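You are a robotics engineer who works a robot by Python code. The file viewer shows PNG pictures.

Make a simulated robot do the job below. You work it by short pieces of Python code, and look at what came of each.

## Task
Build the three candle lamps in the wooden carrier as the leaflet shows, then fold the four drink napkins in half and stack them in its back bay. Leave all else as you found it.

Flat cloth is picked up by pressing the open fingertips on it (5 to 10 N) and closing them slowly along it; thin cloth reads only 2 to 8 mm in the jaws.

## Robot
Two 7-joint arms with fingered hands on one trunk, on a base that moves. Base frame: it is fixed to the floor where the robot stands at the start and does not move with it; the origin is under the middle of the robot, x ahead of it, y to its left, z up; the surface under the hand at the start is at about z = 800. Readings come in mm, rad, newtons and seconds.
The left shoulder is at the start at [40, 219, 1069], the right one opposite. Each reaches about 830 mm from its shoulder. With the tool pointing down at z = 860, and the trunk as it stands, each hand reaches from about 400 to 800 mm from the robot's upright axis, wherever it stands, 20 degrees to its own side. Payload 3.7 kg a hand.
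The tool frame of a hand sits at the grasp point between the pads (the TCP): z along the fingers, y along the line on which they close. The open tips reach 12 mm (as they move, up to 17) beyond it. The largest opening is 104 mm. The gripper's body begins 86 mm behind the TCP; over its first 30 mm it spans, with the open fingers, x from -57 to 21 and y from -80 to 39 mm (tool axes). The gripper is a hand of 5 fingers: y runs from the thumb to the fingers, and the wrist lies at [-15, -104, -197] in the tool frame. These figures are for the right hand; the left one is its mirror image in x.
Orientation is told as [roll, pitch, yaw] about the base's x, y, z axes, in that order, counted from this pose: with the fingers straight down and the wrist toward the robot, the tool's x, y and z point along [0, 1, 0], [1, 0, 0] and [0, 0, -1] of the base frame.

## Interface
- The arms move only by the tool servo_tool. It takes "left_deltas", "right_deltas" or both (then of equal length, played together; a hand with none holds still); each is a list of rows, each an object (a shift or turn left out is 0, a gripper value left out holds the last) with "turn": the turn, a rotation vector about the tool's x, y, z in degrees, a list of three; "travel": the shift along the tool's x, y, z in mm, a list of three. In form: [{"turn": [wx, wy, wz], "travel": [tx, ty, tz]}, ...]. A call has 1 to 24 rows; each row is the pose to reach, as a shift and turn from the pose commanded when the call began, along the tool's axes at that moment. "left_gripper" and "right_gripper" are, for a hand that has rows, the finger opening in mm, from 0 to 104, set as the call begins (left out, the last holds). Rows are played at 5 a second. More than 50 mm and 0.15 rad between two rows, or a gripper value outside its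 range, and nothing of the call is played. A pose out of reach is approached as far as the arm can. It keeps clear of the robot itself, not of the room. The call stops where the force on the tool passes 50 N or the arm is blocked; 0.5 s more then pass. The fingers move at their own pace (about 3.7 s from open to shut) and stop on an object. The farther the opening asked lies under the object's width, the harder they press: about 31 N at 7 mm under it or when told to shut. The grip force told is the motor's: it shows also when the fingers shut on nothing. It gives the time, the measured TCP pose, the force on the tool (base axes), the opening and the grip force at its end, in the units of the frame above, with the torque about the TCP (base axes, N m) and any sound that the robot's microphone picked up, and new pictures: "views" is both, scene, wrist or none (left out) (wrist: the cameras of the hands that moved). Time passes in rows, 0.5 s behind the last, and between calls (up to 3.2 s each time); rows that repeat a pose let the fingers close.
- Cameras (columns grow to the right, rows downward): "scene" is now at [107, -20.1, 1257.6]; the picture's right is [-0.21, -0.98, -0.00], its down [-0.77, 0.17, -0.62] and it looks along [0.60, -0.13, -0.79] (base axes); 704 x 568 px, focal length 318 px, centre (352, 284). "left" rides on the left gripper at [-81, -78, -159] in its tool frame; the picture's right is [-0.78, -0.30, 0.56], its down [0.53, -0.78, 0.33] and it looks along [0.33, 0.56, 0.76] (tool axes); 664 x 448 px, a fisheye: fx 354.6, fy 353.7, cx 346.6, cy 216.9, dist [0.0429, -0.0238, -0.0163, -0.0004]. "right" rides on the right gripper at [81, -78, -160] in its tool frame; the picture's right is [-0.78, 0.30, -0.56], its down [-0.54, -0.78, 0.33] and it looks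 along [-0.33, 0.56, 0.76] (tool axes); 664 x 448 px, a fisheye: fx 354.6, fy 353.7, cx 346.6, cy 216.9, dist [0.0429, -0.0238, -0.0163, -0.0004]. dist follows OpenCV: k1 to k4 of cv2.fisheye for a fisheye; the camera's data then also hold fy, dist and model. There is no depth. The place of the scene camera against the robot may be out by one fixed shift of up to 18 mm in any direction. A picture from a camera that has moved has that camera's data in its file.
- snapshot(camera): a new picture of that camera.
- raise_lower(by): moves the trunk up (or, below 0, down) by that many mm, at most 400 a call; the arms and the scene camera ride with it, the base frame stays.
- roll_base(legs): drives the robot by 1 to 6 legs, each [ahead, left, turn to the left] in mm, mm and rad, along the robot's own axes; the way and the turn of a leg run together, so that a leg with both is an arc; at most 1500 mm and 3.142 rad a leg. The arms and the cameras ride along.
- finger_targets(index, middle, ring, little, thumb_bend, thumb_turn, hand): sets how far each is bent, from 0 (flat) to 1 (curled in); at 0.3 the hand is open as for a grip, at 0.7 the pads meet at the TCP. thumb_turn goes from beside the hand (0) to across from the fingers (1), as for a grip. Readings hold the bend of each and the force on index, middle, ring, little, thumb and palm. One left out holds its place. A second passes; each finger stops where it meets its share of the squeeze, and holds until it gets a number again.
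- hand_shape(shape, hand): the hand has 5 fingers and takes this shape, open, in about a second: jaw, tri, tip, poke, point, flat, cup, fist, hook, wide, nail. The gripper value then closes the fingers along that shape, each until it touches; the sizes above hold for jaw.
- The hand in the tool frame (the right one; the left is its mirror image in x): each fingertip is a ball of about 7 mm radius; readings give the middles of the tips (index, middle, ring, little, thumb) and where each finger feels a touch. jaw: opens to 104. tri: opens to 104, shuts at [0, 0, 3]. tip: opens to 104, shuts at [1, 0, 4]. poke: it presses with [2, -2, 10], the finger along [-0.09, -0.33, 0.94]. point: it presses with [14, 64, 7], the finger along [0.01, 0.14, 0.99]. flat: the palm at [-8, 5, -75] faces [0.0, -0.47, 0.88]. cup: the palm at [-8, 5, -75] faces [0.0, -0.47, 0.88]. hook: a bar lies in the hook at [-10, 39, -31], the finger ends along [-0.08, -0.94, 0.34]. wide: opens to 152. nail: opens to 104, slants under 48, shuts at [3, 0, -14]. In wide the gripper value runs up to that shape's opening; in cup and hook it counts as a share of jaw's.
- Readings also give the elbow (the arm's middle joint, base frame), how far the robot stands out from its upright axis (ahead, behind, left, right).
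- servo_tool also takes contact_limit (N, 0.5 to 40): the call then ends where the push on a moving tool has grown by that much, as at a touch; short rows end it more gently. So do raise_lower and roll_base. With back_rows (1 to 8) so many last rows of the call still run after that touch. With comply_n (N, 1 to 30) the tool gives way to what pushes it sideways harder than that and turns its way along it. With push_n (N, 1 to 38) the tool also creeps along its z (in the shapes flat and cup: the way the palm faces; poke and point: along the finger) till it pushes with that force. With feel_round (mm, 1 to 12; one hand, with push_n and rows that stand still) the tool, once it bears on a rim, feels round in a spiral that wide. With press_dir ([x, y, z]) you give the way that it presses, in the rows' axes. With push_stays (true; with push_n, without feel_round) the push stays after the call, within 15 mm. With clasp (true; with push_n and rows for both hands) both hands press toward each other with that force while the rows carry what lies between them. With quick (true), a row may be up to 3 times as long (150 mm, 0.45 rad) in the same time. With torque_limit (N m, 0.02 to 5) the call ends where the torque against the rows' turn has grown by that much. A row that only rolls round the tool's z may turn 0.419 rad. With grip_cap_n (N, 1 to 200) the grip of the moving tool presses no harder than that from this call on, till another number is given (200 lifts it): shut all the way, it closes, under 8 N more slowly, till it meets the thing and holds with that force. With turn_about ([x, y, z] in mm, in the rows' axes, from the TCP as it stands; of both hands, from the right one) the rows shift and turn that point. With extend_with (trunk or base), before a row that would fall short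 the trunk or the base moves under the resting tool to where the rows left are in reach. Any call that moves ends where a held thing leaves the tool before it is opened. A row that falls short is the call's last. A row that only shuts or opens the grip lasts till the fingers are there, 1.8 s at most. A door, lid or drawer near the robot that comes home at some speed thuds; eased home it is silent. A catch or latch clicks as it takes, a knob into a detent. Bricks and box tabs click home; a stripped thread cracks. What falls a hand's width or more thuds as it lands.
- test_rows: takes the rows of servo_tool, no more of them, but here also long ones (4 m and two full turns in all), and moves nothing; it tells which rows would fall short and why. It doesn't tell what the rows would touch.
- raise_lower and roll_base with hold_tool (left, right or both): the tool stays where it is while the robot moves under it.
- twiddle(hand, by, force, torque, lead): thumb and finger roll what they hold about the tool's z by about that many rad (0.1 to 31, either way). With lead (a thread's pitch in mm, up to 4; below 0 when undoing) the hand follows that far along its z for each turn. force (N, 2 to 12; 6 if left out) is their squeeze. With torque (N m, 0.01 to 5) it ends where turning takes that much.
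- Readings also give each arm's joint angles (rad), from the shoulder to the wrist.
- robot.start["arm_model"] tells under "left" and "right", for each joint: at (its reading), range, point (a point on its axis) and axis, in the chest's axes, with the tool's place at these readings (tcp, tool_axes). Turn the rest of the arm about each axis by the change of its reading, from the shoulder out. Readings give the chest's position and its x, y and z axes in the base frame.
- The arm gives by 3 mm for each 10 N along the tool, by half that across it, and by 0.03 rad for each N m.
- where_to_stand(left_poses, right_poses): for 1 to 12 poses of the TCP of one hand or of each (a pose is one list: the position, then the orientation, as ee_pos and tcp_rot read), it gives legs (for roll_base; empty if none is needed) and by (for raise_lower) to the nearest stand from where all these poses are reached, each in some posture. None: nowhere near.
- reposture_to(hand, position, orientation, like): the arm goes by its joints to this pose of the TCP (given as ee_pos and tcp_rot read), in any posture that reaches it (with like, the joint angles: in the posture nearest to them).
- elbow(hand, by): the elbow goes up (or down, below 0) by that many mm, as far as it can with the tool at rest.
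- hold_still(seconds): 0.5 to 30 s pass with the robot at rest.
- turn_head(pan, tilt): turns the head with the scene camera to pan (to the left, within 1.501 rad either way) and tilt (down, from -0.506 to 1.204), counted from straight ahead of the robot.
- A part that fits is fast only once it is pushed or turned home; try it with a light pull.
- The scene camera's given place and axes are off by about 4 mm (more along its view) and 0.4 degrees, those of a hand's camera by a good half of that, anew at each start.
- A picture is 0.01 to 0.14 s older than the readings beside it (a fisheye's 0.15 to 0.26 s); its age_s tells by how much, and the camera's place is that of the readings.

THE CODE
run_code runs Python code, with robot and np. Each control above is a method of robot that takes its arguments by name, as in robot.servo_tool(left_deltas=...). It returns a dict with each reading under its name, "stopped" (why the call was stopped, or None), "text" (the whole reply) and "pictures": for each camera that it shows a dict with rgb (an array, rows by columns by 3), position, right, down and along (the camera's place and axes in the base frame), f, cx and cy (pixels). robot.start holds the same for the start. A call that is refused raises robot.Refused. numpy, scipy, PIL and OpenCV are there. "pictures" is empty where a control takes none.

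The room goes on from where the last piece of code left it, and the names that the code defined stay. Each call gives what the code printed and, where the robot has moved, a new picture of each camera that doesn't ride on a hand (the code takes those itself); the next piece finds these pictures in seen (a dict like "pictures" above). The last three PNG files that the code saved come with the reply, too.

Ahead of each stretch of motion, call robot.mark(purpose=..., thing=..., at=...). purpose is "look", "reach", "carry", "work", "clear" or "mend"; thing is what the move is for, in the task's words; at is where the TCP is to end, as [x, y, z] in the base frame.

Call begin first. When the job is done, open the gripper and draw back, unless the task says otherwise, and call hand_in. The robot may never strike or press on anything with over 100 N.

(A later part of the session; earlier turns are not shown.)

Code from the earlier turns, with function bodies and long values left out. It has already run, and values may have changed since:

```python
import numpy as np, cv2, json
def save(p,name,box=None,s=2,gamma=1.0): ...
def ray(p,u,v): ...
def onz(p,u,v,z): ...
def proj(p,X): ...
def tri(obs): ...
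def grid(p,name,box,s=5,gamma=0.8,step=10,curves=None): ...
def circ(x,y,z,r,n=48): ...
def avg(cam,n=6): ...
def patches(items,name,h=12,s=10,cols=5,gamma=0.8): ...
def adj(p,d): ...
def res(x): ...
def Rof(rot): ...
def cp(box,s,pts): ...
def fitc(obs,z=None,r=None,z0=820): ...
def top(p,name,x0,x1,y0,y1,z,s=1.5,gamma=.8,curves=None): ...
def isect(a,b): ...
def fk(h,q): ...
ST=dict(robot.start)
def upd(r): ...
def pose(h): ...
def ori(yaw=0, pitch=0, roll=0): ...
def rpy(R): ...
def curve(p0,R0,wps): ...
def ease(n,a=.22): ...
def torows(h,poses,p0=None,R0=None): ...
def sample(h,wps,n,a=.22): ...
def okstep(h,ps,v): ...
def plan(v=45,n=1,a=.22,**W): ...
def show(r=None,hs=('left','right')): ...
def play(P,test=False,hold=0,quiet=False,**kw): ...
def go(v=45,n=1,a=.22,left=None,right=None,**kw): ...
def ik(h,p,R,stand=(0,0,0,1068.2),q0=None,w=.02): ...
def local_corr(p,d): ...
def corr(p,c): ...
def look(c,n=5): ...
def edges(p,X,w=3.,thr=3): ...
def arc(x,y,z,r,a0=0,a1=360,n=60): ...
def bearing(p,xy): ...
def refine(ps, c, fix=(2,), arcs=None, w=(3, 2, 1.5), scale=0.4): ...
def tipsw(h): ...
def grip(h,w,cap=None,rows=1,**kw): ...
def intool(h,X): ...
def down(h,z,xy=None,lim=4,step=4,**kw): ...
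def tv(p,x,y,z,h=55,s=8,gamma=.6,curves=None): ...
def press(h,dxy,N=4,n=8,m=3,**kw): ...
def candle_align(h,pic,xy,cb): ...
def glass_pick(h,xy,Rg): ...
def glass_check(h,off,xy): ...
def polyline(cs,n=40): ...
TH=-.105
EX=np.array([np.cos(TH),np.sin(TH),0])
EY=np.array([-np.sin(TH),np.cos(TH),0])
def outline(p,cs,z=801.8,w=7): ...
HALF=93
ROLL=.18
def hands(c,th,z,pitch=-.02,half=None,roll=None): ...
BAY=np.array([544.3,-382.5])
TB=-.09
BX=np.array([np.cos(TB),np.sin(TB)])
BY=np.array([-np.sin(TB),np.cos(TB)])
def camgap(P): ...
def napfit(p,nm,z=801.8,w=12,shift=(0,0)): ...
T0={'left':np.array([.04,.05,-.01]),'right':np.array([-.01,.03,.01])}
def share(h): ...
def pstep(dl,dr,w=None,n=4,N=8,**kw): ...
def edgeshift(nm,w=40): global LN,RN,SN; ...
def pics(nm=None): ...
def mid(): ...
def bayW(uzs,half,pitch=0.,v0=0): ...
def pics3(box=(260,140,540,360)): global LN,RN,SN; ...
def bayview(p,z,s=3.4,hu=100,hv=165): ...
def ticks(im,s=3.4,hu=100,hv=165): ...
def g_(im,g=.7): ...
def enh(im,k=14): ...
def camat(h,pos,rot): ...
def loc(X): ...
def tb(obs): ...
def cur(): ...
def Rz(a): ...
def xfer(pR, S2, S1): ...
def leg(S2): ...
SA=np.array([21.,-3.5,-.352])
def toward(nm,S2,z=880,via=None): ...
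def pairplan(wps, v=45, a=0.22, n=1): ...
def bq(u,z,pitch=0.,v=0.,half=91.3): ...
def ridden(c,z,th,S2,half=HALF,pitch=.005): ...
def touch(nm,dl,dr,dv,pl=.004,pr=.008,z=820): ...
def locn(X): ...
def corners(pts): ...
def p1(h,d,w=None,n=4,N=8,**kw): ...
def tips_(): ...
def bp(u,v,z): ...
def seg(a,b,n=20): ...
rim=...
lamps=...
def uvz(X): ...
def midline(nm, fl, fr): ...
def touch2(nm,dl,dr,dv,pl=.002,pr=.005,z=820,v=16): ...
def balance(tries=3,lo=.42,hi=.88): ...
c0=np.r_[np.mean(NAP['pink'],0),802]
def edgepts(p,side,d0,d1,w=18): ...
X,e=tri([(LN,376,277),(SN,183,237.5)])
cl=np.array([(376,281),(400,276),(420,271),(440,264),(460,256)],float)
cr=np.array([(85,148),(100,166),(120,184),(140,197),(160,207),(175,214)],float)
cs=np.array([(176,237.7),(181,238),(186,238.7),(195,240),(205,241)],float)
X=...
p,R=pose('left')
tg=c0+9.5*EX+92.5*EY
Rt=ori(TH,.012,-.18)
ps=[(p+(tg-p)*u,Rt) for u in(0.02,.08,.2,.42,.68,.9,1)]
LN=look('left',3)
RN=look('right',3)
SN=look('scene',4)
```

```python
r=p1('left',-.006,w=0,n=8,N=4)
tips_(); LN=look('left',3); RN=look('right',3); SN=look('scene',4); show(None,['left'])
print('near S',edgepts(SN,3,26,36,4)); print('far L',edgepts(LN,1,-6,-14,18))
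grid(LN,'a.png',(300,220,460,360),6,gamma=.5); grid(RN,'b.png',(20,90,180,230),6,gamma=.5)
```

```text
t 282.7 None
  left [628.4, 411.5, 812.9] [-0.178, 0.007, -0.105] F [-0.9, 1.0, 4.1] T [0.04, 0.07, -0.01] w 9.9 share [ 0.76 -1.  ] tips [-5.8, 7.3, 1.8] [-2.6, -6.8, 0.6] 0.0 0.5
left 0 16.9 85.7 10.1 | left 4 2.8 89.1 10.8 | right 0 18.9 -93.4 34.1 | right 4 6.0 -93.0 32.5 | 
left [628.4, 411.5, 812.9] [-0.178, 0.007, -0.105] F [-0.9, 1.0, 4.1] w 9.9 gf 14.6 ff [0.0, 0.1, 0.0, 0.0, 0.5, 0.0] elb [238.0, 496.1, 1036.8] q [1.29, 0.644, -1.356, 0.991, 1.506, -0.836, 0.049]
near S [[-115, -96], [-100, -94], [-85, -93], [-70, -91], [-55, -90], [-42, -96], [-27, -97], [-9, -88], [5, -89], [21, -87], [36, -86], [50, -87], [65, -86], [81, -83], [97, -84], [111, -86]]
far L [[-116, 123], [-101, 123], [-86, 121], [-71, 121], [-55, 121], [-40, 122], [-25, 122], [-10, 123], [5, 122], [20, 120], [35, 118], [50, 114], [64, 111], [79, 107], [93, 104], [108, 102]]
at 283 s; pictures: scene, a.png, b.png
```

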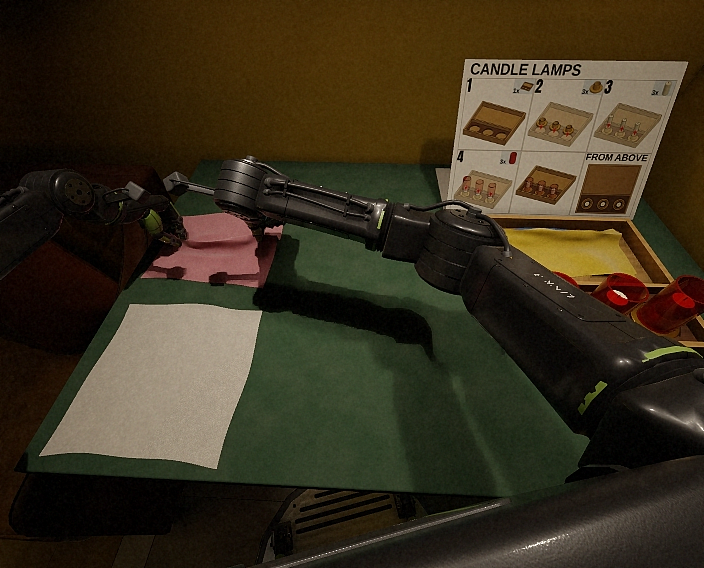

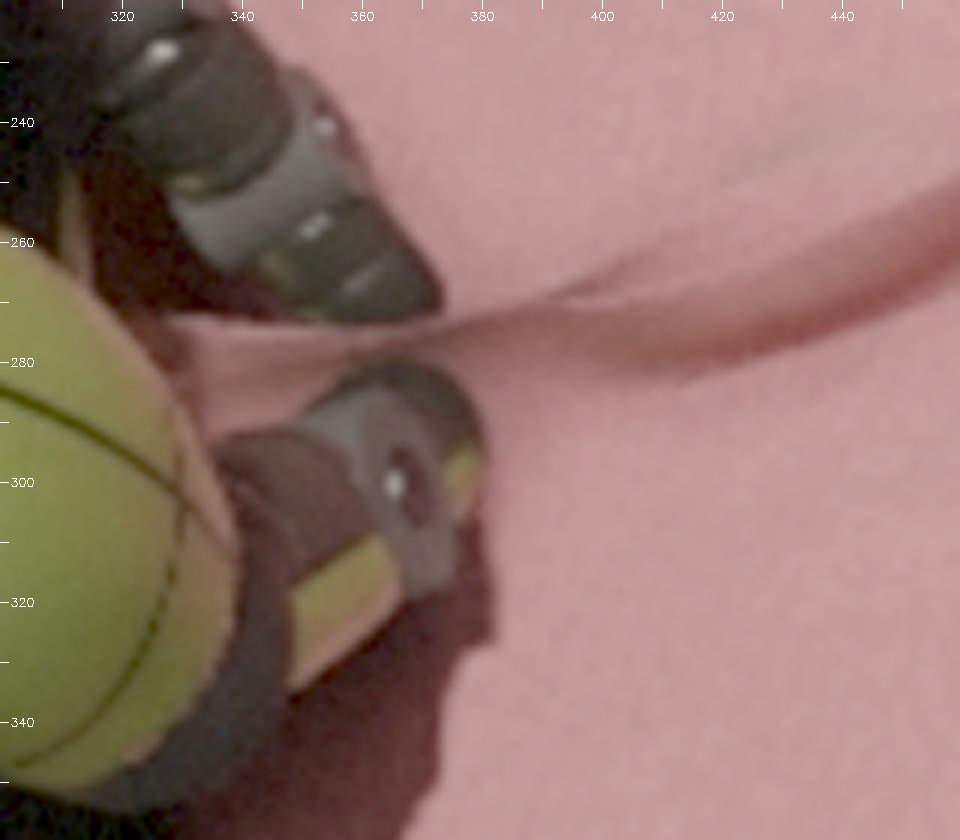

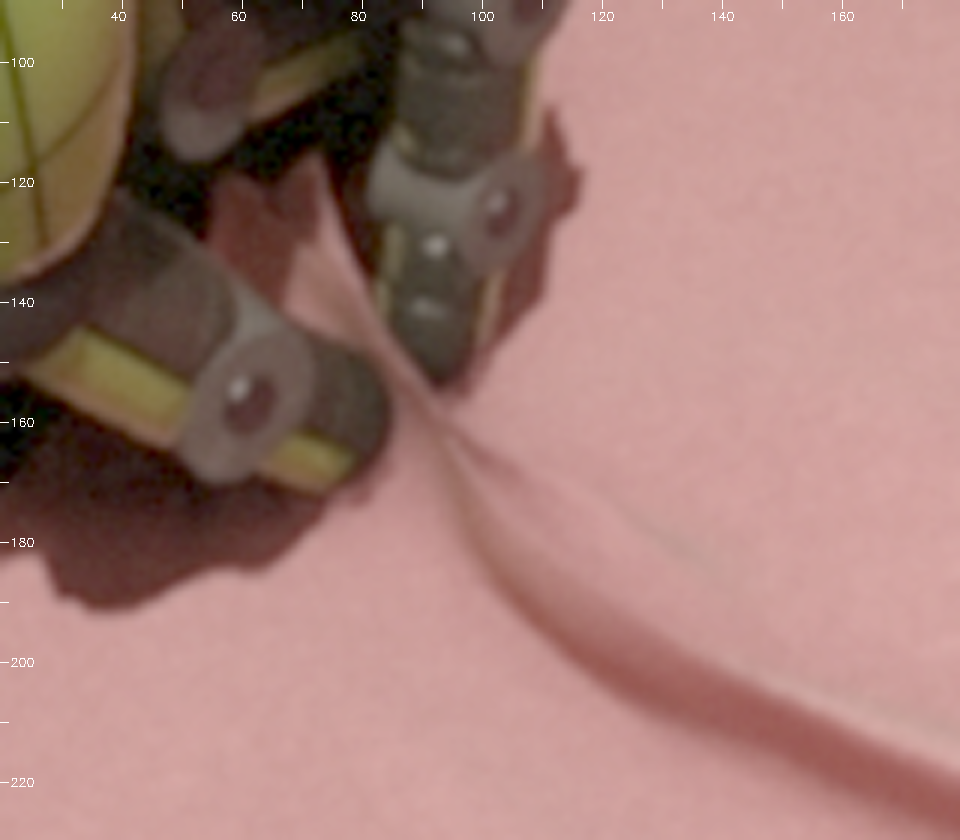

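```python
pl,Rl=pose('left'); pr,Rr=pose('right')
robot.mark(purpose='carry',thing='drink napkin',at=[float(pl[0]),float(pl[1]),850.])
dzl=[2,4,7,11,17,25,33,39]; dzr=[0,0,0,1,5,12,19,24]
r=play({'left':[(pl+[0,0,d],Rl) for d in dzl],'right':[(pr+[0,0,d],Rr) for d in dzr]})
tips_(); SN=look('scene',4); LN=look('left',3); RN=look('right',3); pics(); grid(SN,'c.png',(120,190,310,320),6,gamma=.5)
```

```text
stopped: None t 284.7 
left [627.7, 411.6, 849.4] [-0.178, 0.009, -0.105] F [0.4, -0.2, 0.3] w 7.9 gf 15.3 ff [0.0, 0.1, 0.1, 0.1, 0.1, 0.0] elb [235.8, 502.0, 1053.0] q [1.344, 0.668, -1.339, 1.038, 1.496, -0.906, 0.087]
right [603.9, 227.1, 863.5] [0.181, -0.004, -0.106] F [0.1, 0.4, -0.1] w 2.4 gf 15.3 ff [0.0, 0.0, 0.1, 0.0, 0.1, 0.1] elb [390.0, -86.1, 1016.0] q [1.258, 0.017, -1.248, 1.204, 0.552, -1.449, 1.429]
left 0 16.6 89.5 44.3 | left 4 2.3 93.5 46.4 | right 0 19.2 -93.8 58.6 | right 4 6.3 -93.4 57.0 |
at 285 s; pictures: scene, a.png, b.png, c.png
```

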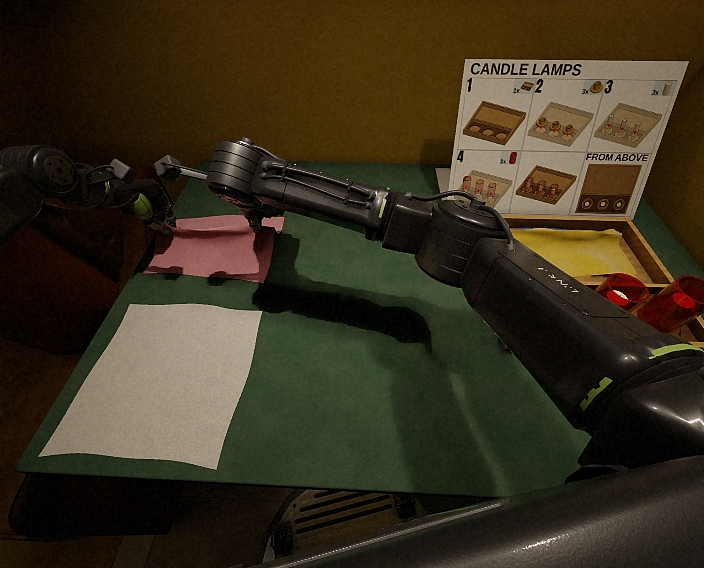

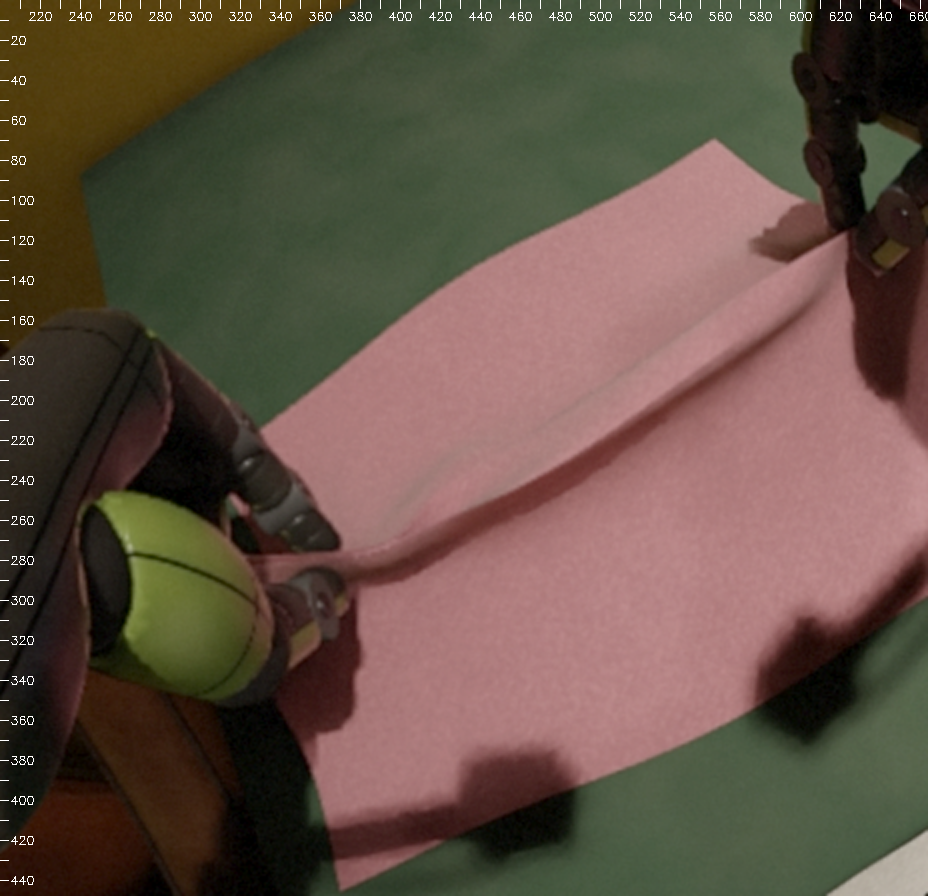

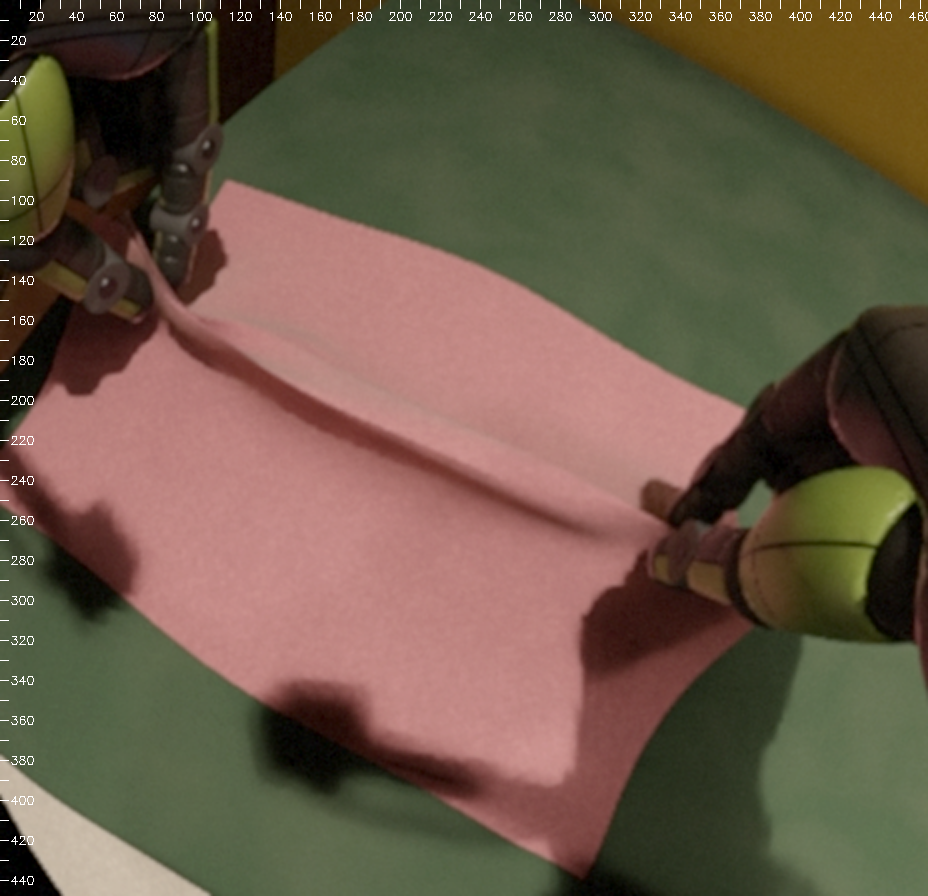

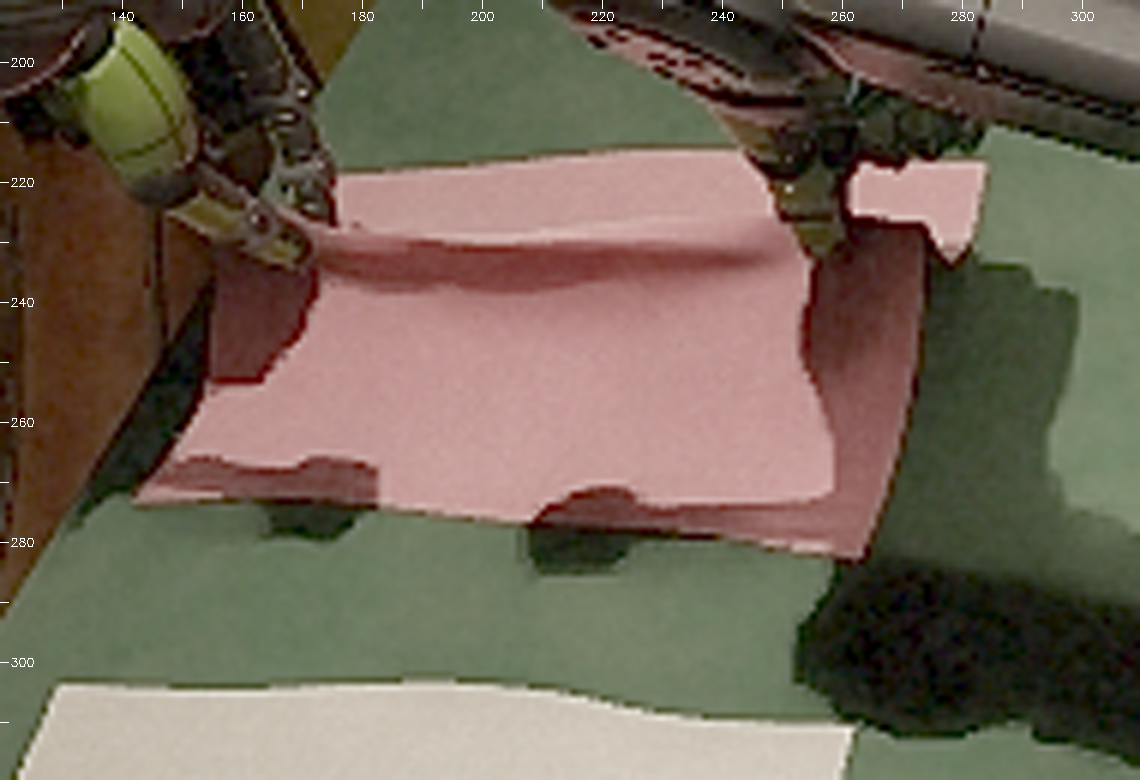

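```python
OFFS={'left':(0.,-16.),'right':(-7.,0.)}
def hands(c,th,z,pitch=-.02,half=None,roll=None):
    half=half or HALF; roll=ROLL if roll is None else roll; ey=np.array([-np.sin(th),np.cos(th),0]); ex=np.array([np.cos(th),np.sin(th),0]); c=np.array([c[0],c[1],z],float)
    o={h:OFFS[h][0]*ex+np.array([0,0,OFFS[h][1]]) for h in OFFS}
    return dict(left=(c+half*ey+o['left'],ori(th,pitch,-roll)),right=(c-half*ey+o['right'],ori(th,pitch,roll)))
def mid():
    pl,pr=pose('left')[0].copy(),pose('right')[0].copy()
    for p,h in((pl,'left'),(pr,'right')):
        y=ST[h+'_tcp_rot'][2]; p-=np.array([OFFS[h][0]*np.cos(y),OFFS[h][0]*np.sin(y),OFFS[h][1]])
    d=pl-pr
    return (pl+pr)/2,np.arctan2(-d[0],d[1]),np.linalg.norm(d[:2])/2
m,th,hf=mid(); print(m,th,hf)
P=pairplan([(m[0],m[1],925,th,0,92),(m[0]-20,m[1]-12,964,th+.02,0,92),(535,258,974,0.03,0,92)],v=26)
print(camgap(P)); t=play(P,test=True)
if 'every row' in t['text']:
    robot.mark(purpose='carry',thing='drink napkin',at=[float(x) for x in P['left'][-1][0]])
    r=play(P)
    LN=look('left',3); RN=look('right',3); pics()
```

```text
[619.28 318.98 864.45] -0.09065578390935218 93.0022119644279
[84. 84. 83. 83. 83. 84. 84. 84. 84. 84.]
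10 rows: every row is in reach
left fingertips at the last pose, as now bent (base frame): [[539.0, 348.0, 956.0], [528.0, 369.0, 1015.0], [527.0, 386.0, 1019.0], [525.0, 399.0, 1021.0], [525.0, 351.0, 957.0]]
right fingertips at the last pose, as now bent (base frame): [[546.0, 167.0, 971.0], [529.0, 147.0, 1030.0], [527.0, 129.0, 1034.0], [526.0, 117.0, 1036.0], [533.0, 166.0, 971.0]]
stopped: None t 287.5 
left [531.9, 349.9, 958.5] [-0.183, 0.002, 0.03] F [0.0, -0.1, 0.4] w 7.9 gf 15.2 ff [0.0, 0.1, 0.0, 0.0, 0.0, 0.0] elb [180.0, 551.9, 1101.1] q [1.527, 0.916, -1.365, 1.733, 1.283, -1.138, 0.768]
right [530.9, 166.3, 973.0] [0.178, 0.003, 0.026] F [0.0, 0.8, 0.3] w 2.4 gf 15.5 ff [0.0, 0.1, 0.0, 0.0, 0.0, 0.1] elb [406.9, -162.1, 1062.0] q [1.405, 0.26, -1.171, 1.716, 0.806, -1.714, 1.438]
at 289 s; pictures: scene, a.png, b.png
```

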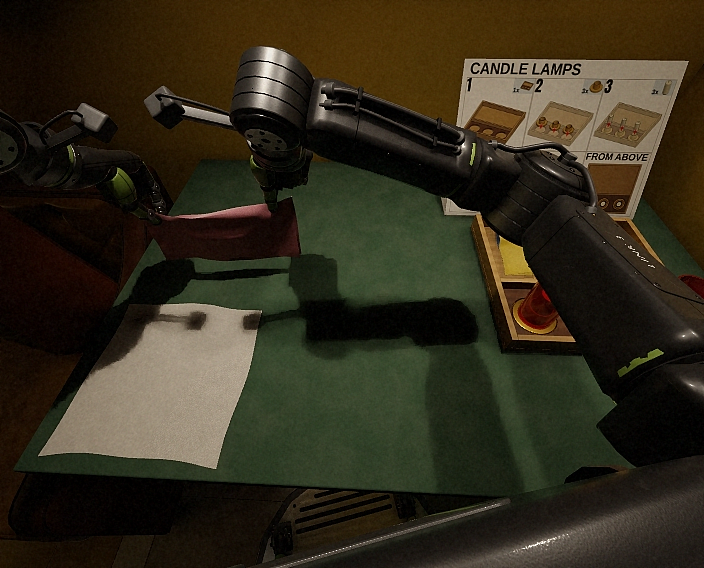

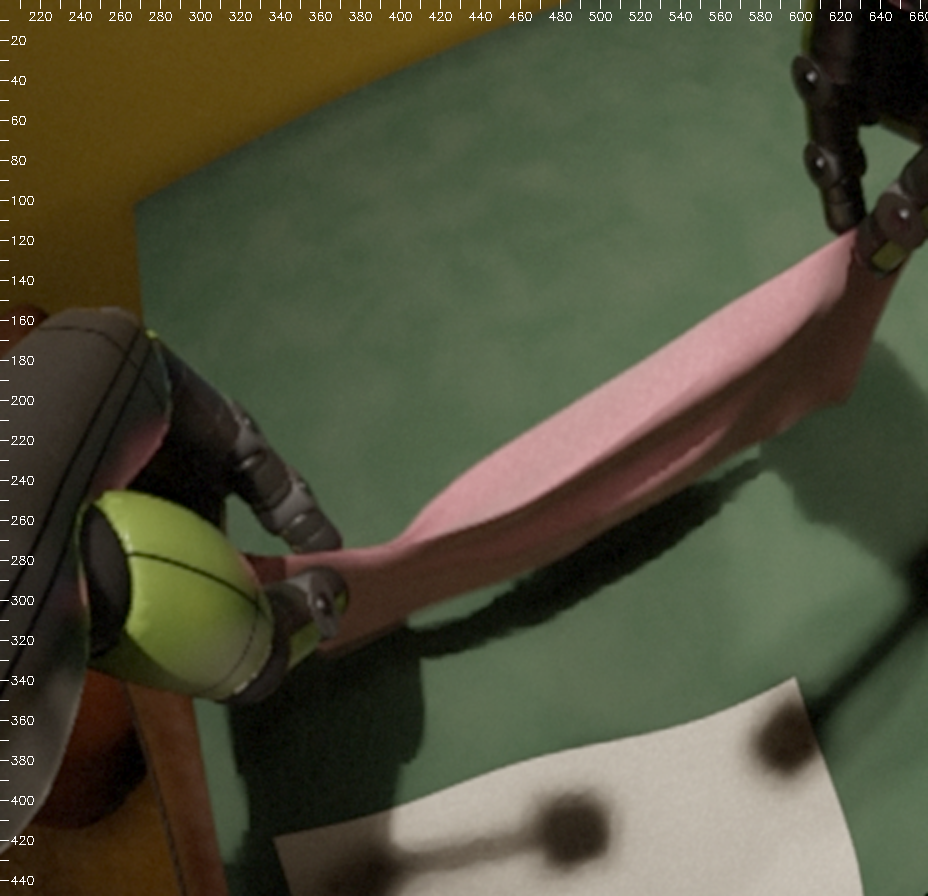

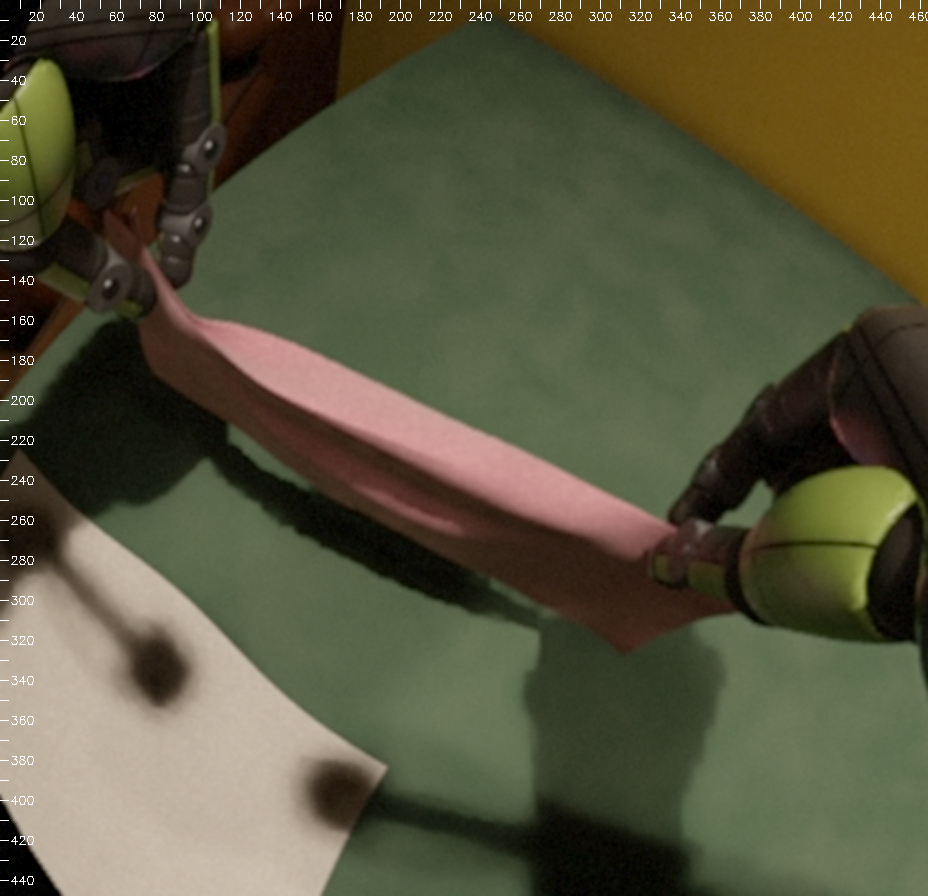

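```python
X,e=tri([(LN,623.5,201),(RN,313,326)]); print('near-right corner',X,e)
X,e=tri([(LN,360,329),(RN,79,187)]); print('near-left corner',X,e)
robot.mark(purpose='carry',thing='drink napkin',at=[617.,-9.,958.])
r=upd(robot.roll_base(legs=[leg(SA)])); show(r); print(cur(),mid())
SN=look('scene',4); LN=look('left',3); RN=look('right',3)
grid(SN,'c.png',(120,150,520,330),3,gamma=.55,curves=rim+lamps); grid(RN,'b.png',(0,0,664,448),2,gamma=.6,curves=rim+lamps)
```

```text
near-right corner [536.4 140.2 850.2] [1. 1.]
near-left corner [548.  400.7 822.1] [0.9 0.9]
stopped: None t 290.9 
left [615.6, -11.3, 958.4] [-0.183, -0.005, -0.501] F [0.2, -0.1, 0.2] w 6.6 gf 15.1 ff [0.1, 0.0, 0.0, 0.1, 0.1, 0.0] elb [414.2, 341.0, 1101.1] q [1.525, 0.922, -1.365, 1.74, 1.278, -1.134, 0.77]
right [522.4, -170.0, 973.9] [0.177, 0.003, -0.503] F [0.7, 0.2, 0.3] w 2.2 gf 14.7 ff [0.0, 0.0, 0.0, 0.0, 0.0, 0.0] elb [250.9, -391.0, 1063.0] q [1.405, 0.26, -1.171, 1.716, 0.808, -1.716, 1.436]
[23.4  -2.   -0.36] (array([572.07, -92.34, 974.15]), np.float64(-0.4929660027255456), np.float64(91.99018206435466))
at 293 s; pictures: scene, c.png, b.png
```

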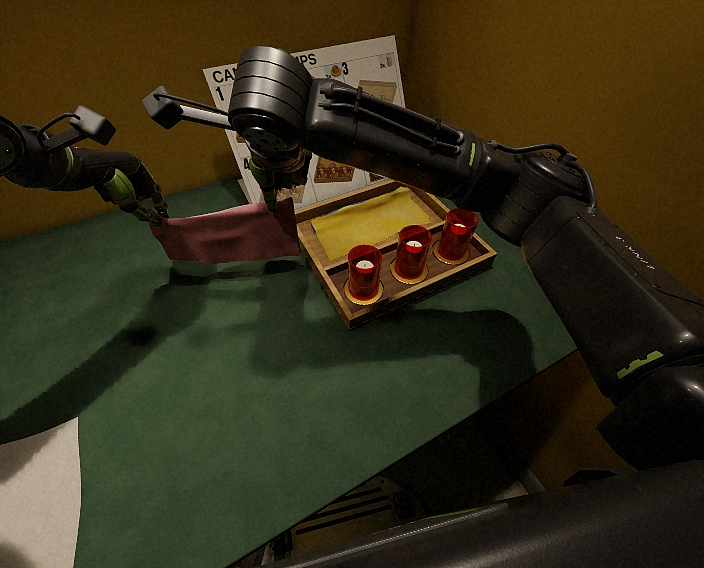

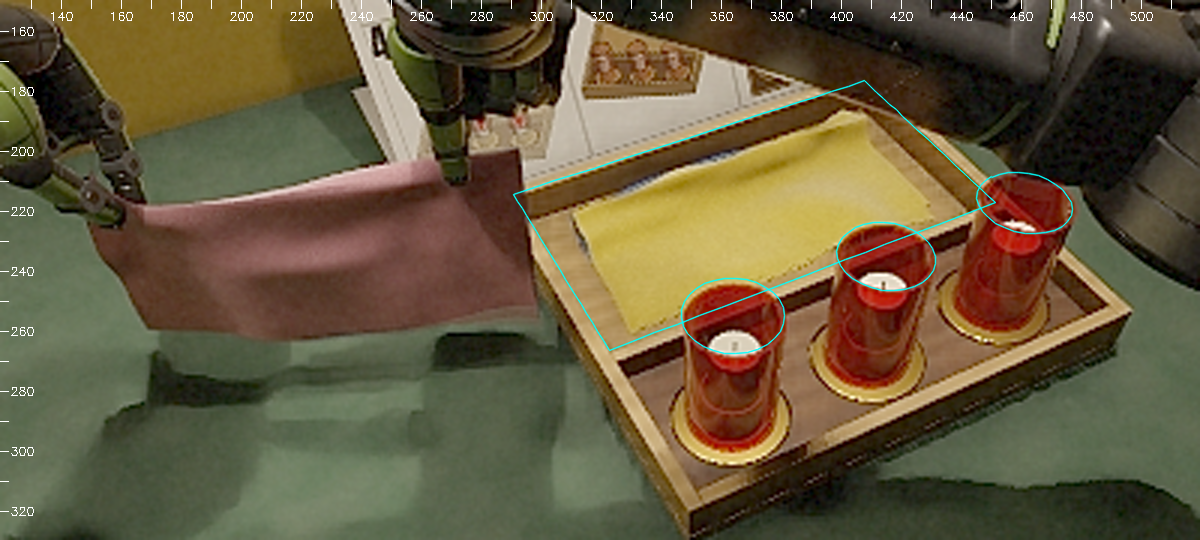

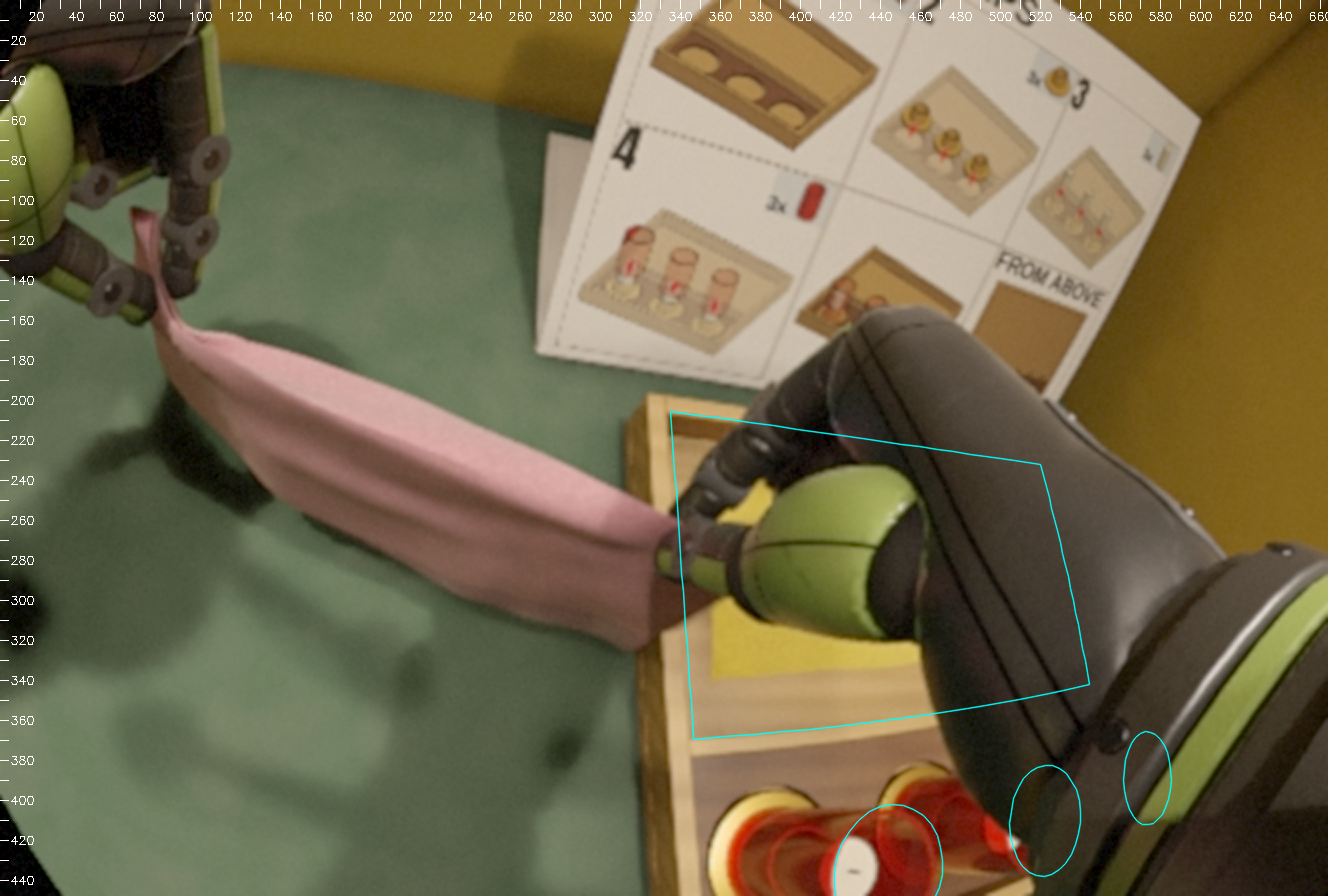

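```python
def onplane(p_,u,v,off=0):
    m,th,hf=mid(); ex=np.array([np.cos(th),np.sin(th),0]); ey=np.array([-np.sin(th),np.cos(th),0]); d=ray(p_,u,v); o=np.array(p_['position'])
    X=o+d*((m+off*ex-o)@ex)/(d@ex); return round((X-m)@ey,1),round(X[2],1)
for uv in[(169,259),(195,260.5),(215,263),(255,259),(280,256),(298,255),(150,224),(293,200)]: print(uv,onplane(SN,*uv),onplane(SN,*uv,off=-10))
```

```text
(169, 259) (np.float64(114.2), np.float64(858.5)) (np.float64(106.9), np.float64(868.8))
(195, 260.5) (np.float64(70.6), np.float64(850.6)) (np.float64(64.4), np.float64(861.1))
(215, 263) (np.float64(37.5), np.float64(840.8)) (np.float64(32.1), np.float64(851.5))
(255, 259) (np.float64(-38.0), np.float64(845.4)) (np.float64(-41.7), np.float64(856.0))
(280, 256) (np.float64(-85.5), np.float64(849.7)) (np.float64(-88.0), np.float64(860.2))
(298, 255) (np.float64(-119.1), np.float64(849.6)) (np.float64(-120.8), np.float64(860.1))
(150, 224) (np.float64(107.1), np.float64(941.8)) (np.float64(100.0), np.float64(950.1))
(293, 200) (np.float64(-128.3), np.float64(974.8)) (np.float64(-129.8), np.float64(982.4))
at 293 s; pictures: none, as the robot has not moved
```

```python
P=pairplan([(562,-125,986,-.3,0,92),bq(-20,986,0,185,92),bq(-38,984,0,70,92),bq(-52,972,0,2,92),bq(-61,947,0,-4,92)],v=28)
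print(camgap(P)); t=play(P,test=True)
if 'every row' in t['text']:
    robot.mark(purpose='carry',thing='drink napkin',at=[float(x) for x in P['left'][-1][0]])
    r=play(P)
    SN=look('scene',4); LN=look('left',3); RN=look('right',3)
    grid(SN,'c.png',(240,130,520,320),4,gamma=.55); grid(RN,'b.png',(0,0,464,448),2,gamma=.6,curves=rim); grid(LN,'a.png',(200,0,664,448),2,gamma=.6,curves=rim)
```

```text
[83. 83. 84. 84. 84. 84. 84. 84. 84. 84. 84. 84. 84. 84. 84. 84. 84. 84.]
18 rows: every row is in reach
left fingertips at the last pose, as now bent (base frame): [[497.0, -297.0, 929.0], [490.0, -270.0, 987.0], [491.0, -253.0, 991.0], [491.0, -241.0, 993.0], [485.0, -288.0, 929.0]]
right fingertips at the last pose, as now bent (base frame): [[484.0, -473.0, 943.0], [465.0, -491.0, 1003.0], [460.0, -508.0, 1007.0], [458.0, -521.0, 1009.0], [472.0, -473.0, 945.0]]
stopped: None t 298.1 
left [491.5, -289.7, 931.2] [-0.174, 0.0, -0.096] F [0.2, -0.4, 0.2] w 6.4 gf 14.9 ff [0.0, 0.0, 0.0, 0.0, 0.1, 0.0] elb [427.9, 62.0, 1107.0] q [1.574, 0.014, -1.51, 1.429, 0.904, -1.541, 1.721]
right [468.6, -472.8, 947.0] [0.178, 0.002, -0.086] F [0.7, 0.9, 0.1] w 2.2 gf 14.6 ff [0.0, 0.0, 0.0, 0.0, 0.1, 0.0] elb [81.9, -521.2, 1044.0] q [1.208, 0.925, -0.895, 1.504, 1.339, -1.262, 0.253]
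at 299 s; pictures: scene, c.png, b.png, a.png
```

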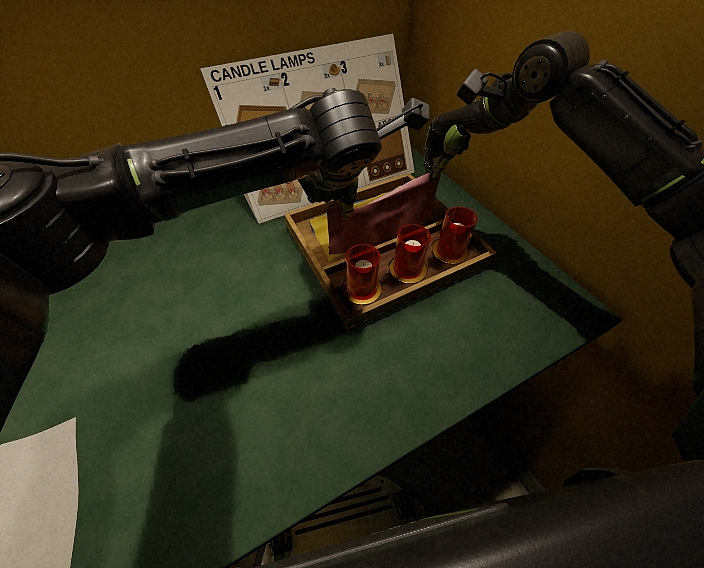

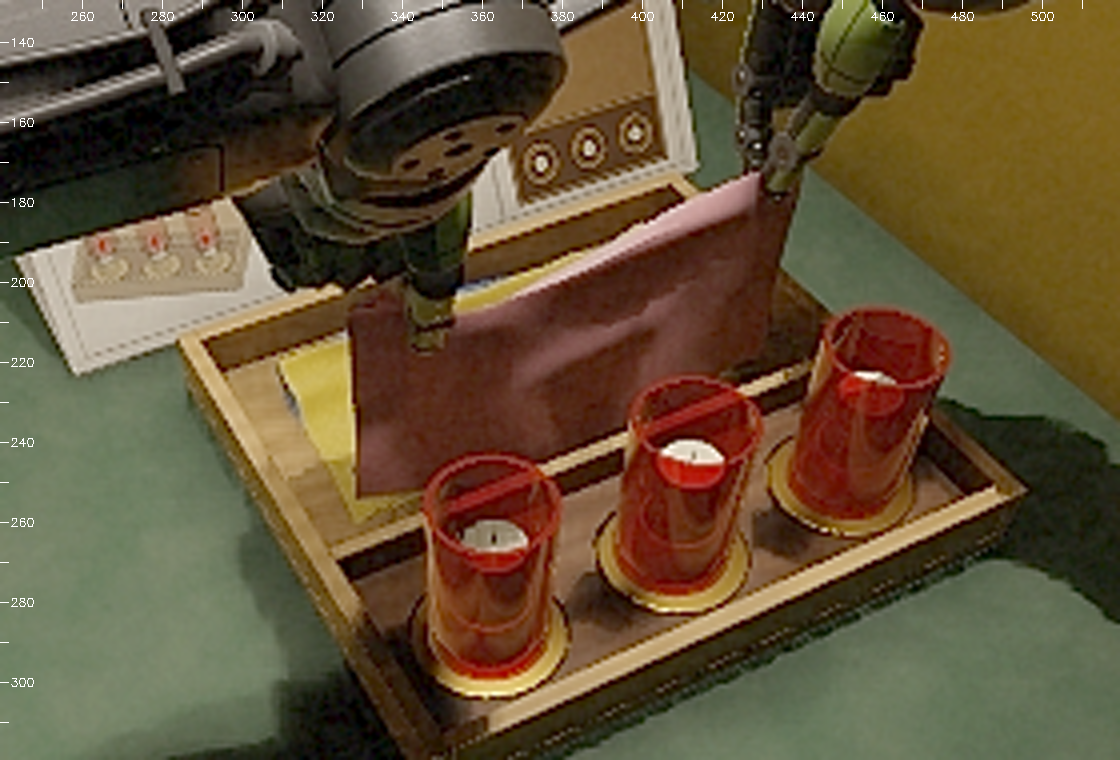

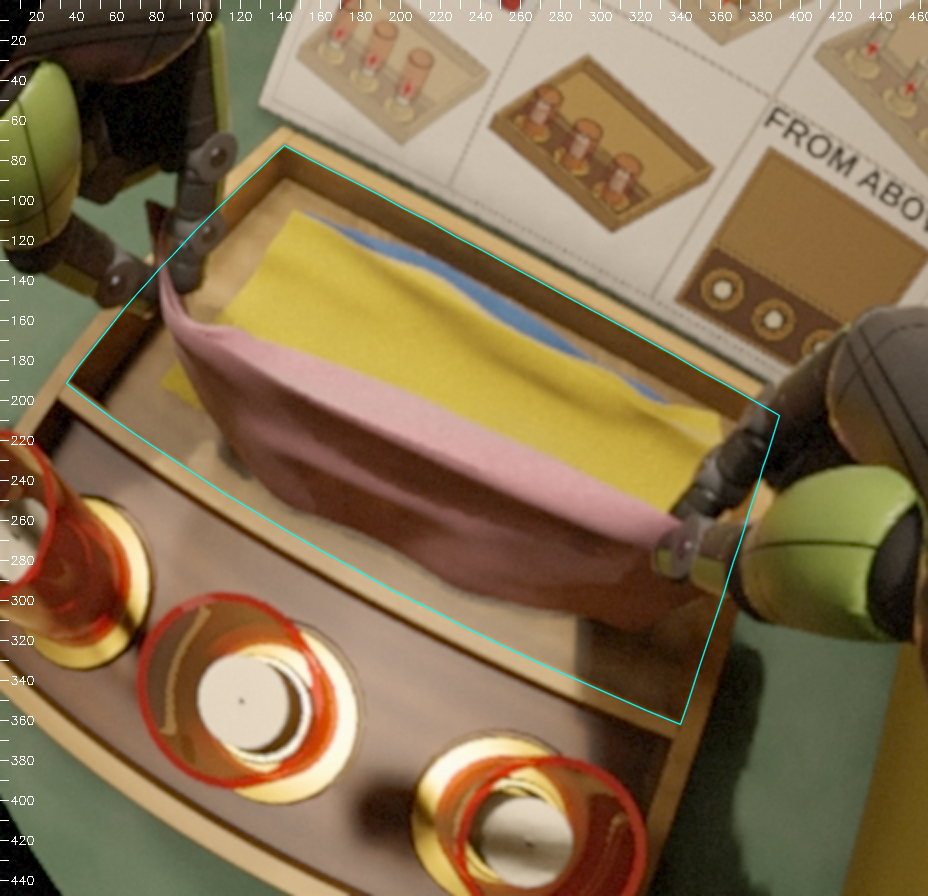

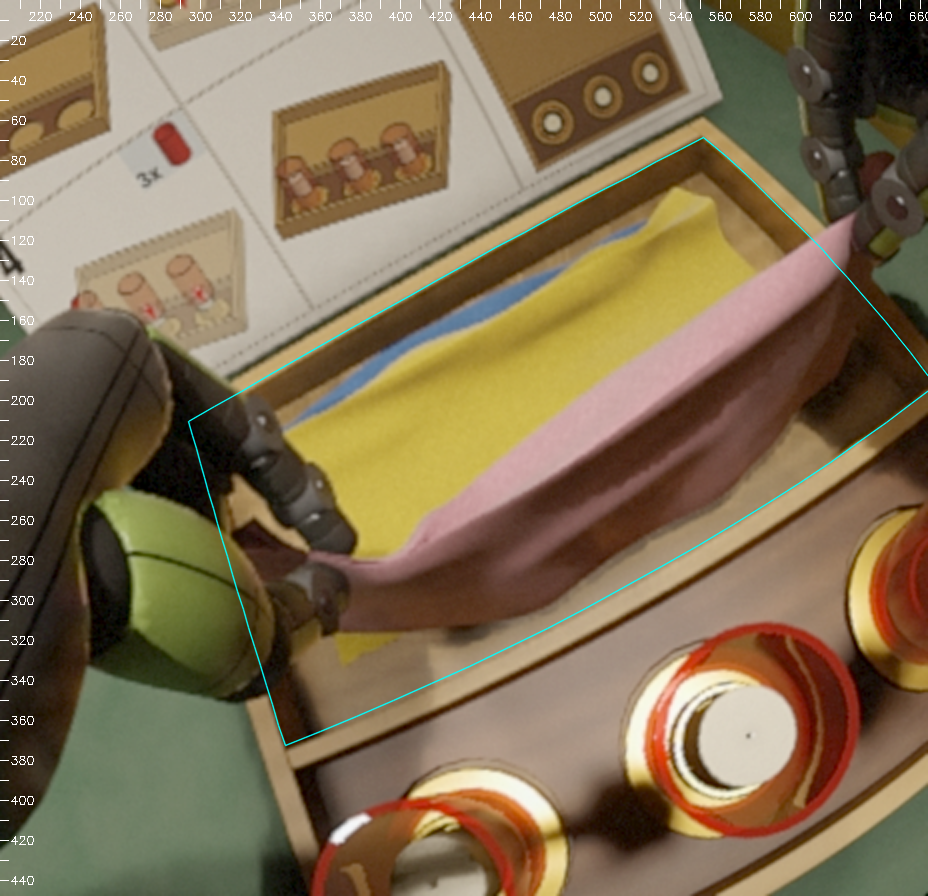

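```python
def bayW2(rows,half=92,v0=-4):
    W=dict(left=[],right=[])
    for u,z,pit,dul,dzl in rows:
        OFFS['left']=(dul,dzl); H=hands(BAY+u*BX+v0*BY,TB,z,pit,half)
        for h in W: W[h].append(H[h])
    return W
W=bayW2([(-43,934,0,0,-18),(-23,921,0,-2,-17),(-3,906,.02,-5,-15),(17,886,.04,-9,-11),(37,864,.06,-13,-6),(53,849,.06,-16,-3)])
robot.mark(purpose='work',thing='drink napkin',at=[float(x) for x in W['left'][-1][0]])
r=go(v=9,**W)
SN=look('scene',4); LN=look('left',3); RN=look('right',3)
grid(SN,'c.png',(240,130,520,320),4,gamma=.55); grid(RN,'b.png',(0,0,464,448),2,gamma=.6); grid(LN,'a.png',(200,0,664,448),2,gamma=.6)
```

```text
stopped: None t 304.3 
left [589.6, -298.6, 845.5] [-0.185, 0.056, -0.085] F [-0.2, -0.5, 0.4] w 6.2 gf 14.7 ff [0.0, 0.0, 0.0, 0.0, 0.0, 0.1] elb [416.0, 43.9, 1063.0] q [1.431, -0.052, -1.546, 0.948, 0.887, -1.211, 1.456]
right [580.5, -482.1, 849.1] [0.181, 0.054, -0.093] F [0.3, 1.0, -0.1] w 2.2 gf 14.6 ff [0.1, 0.0, 0.0, 0.1, 0.0, 0.1] elb [196.1, -448.0, 1030.1] q [1.26, 0.496, -0.967, 0.768, 1.279, -1.093, -0.079]
at 304 s; pictures: scene, c.png, b.png, a.png
```

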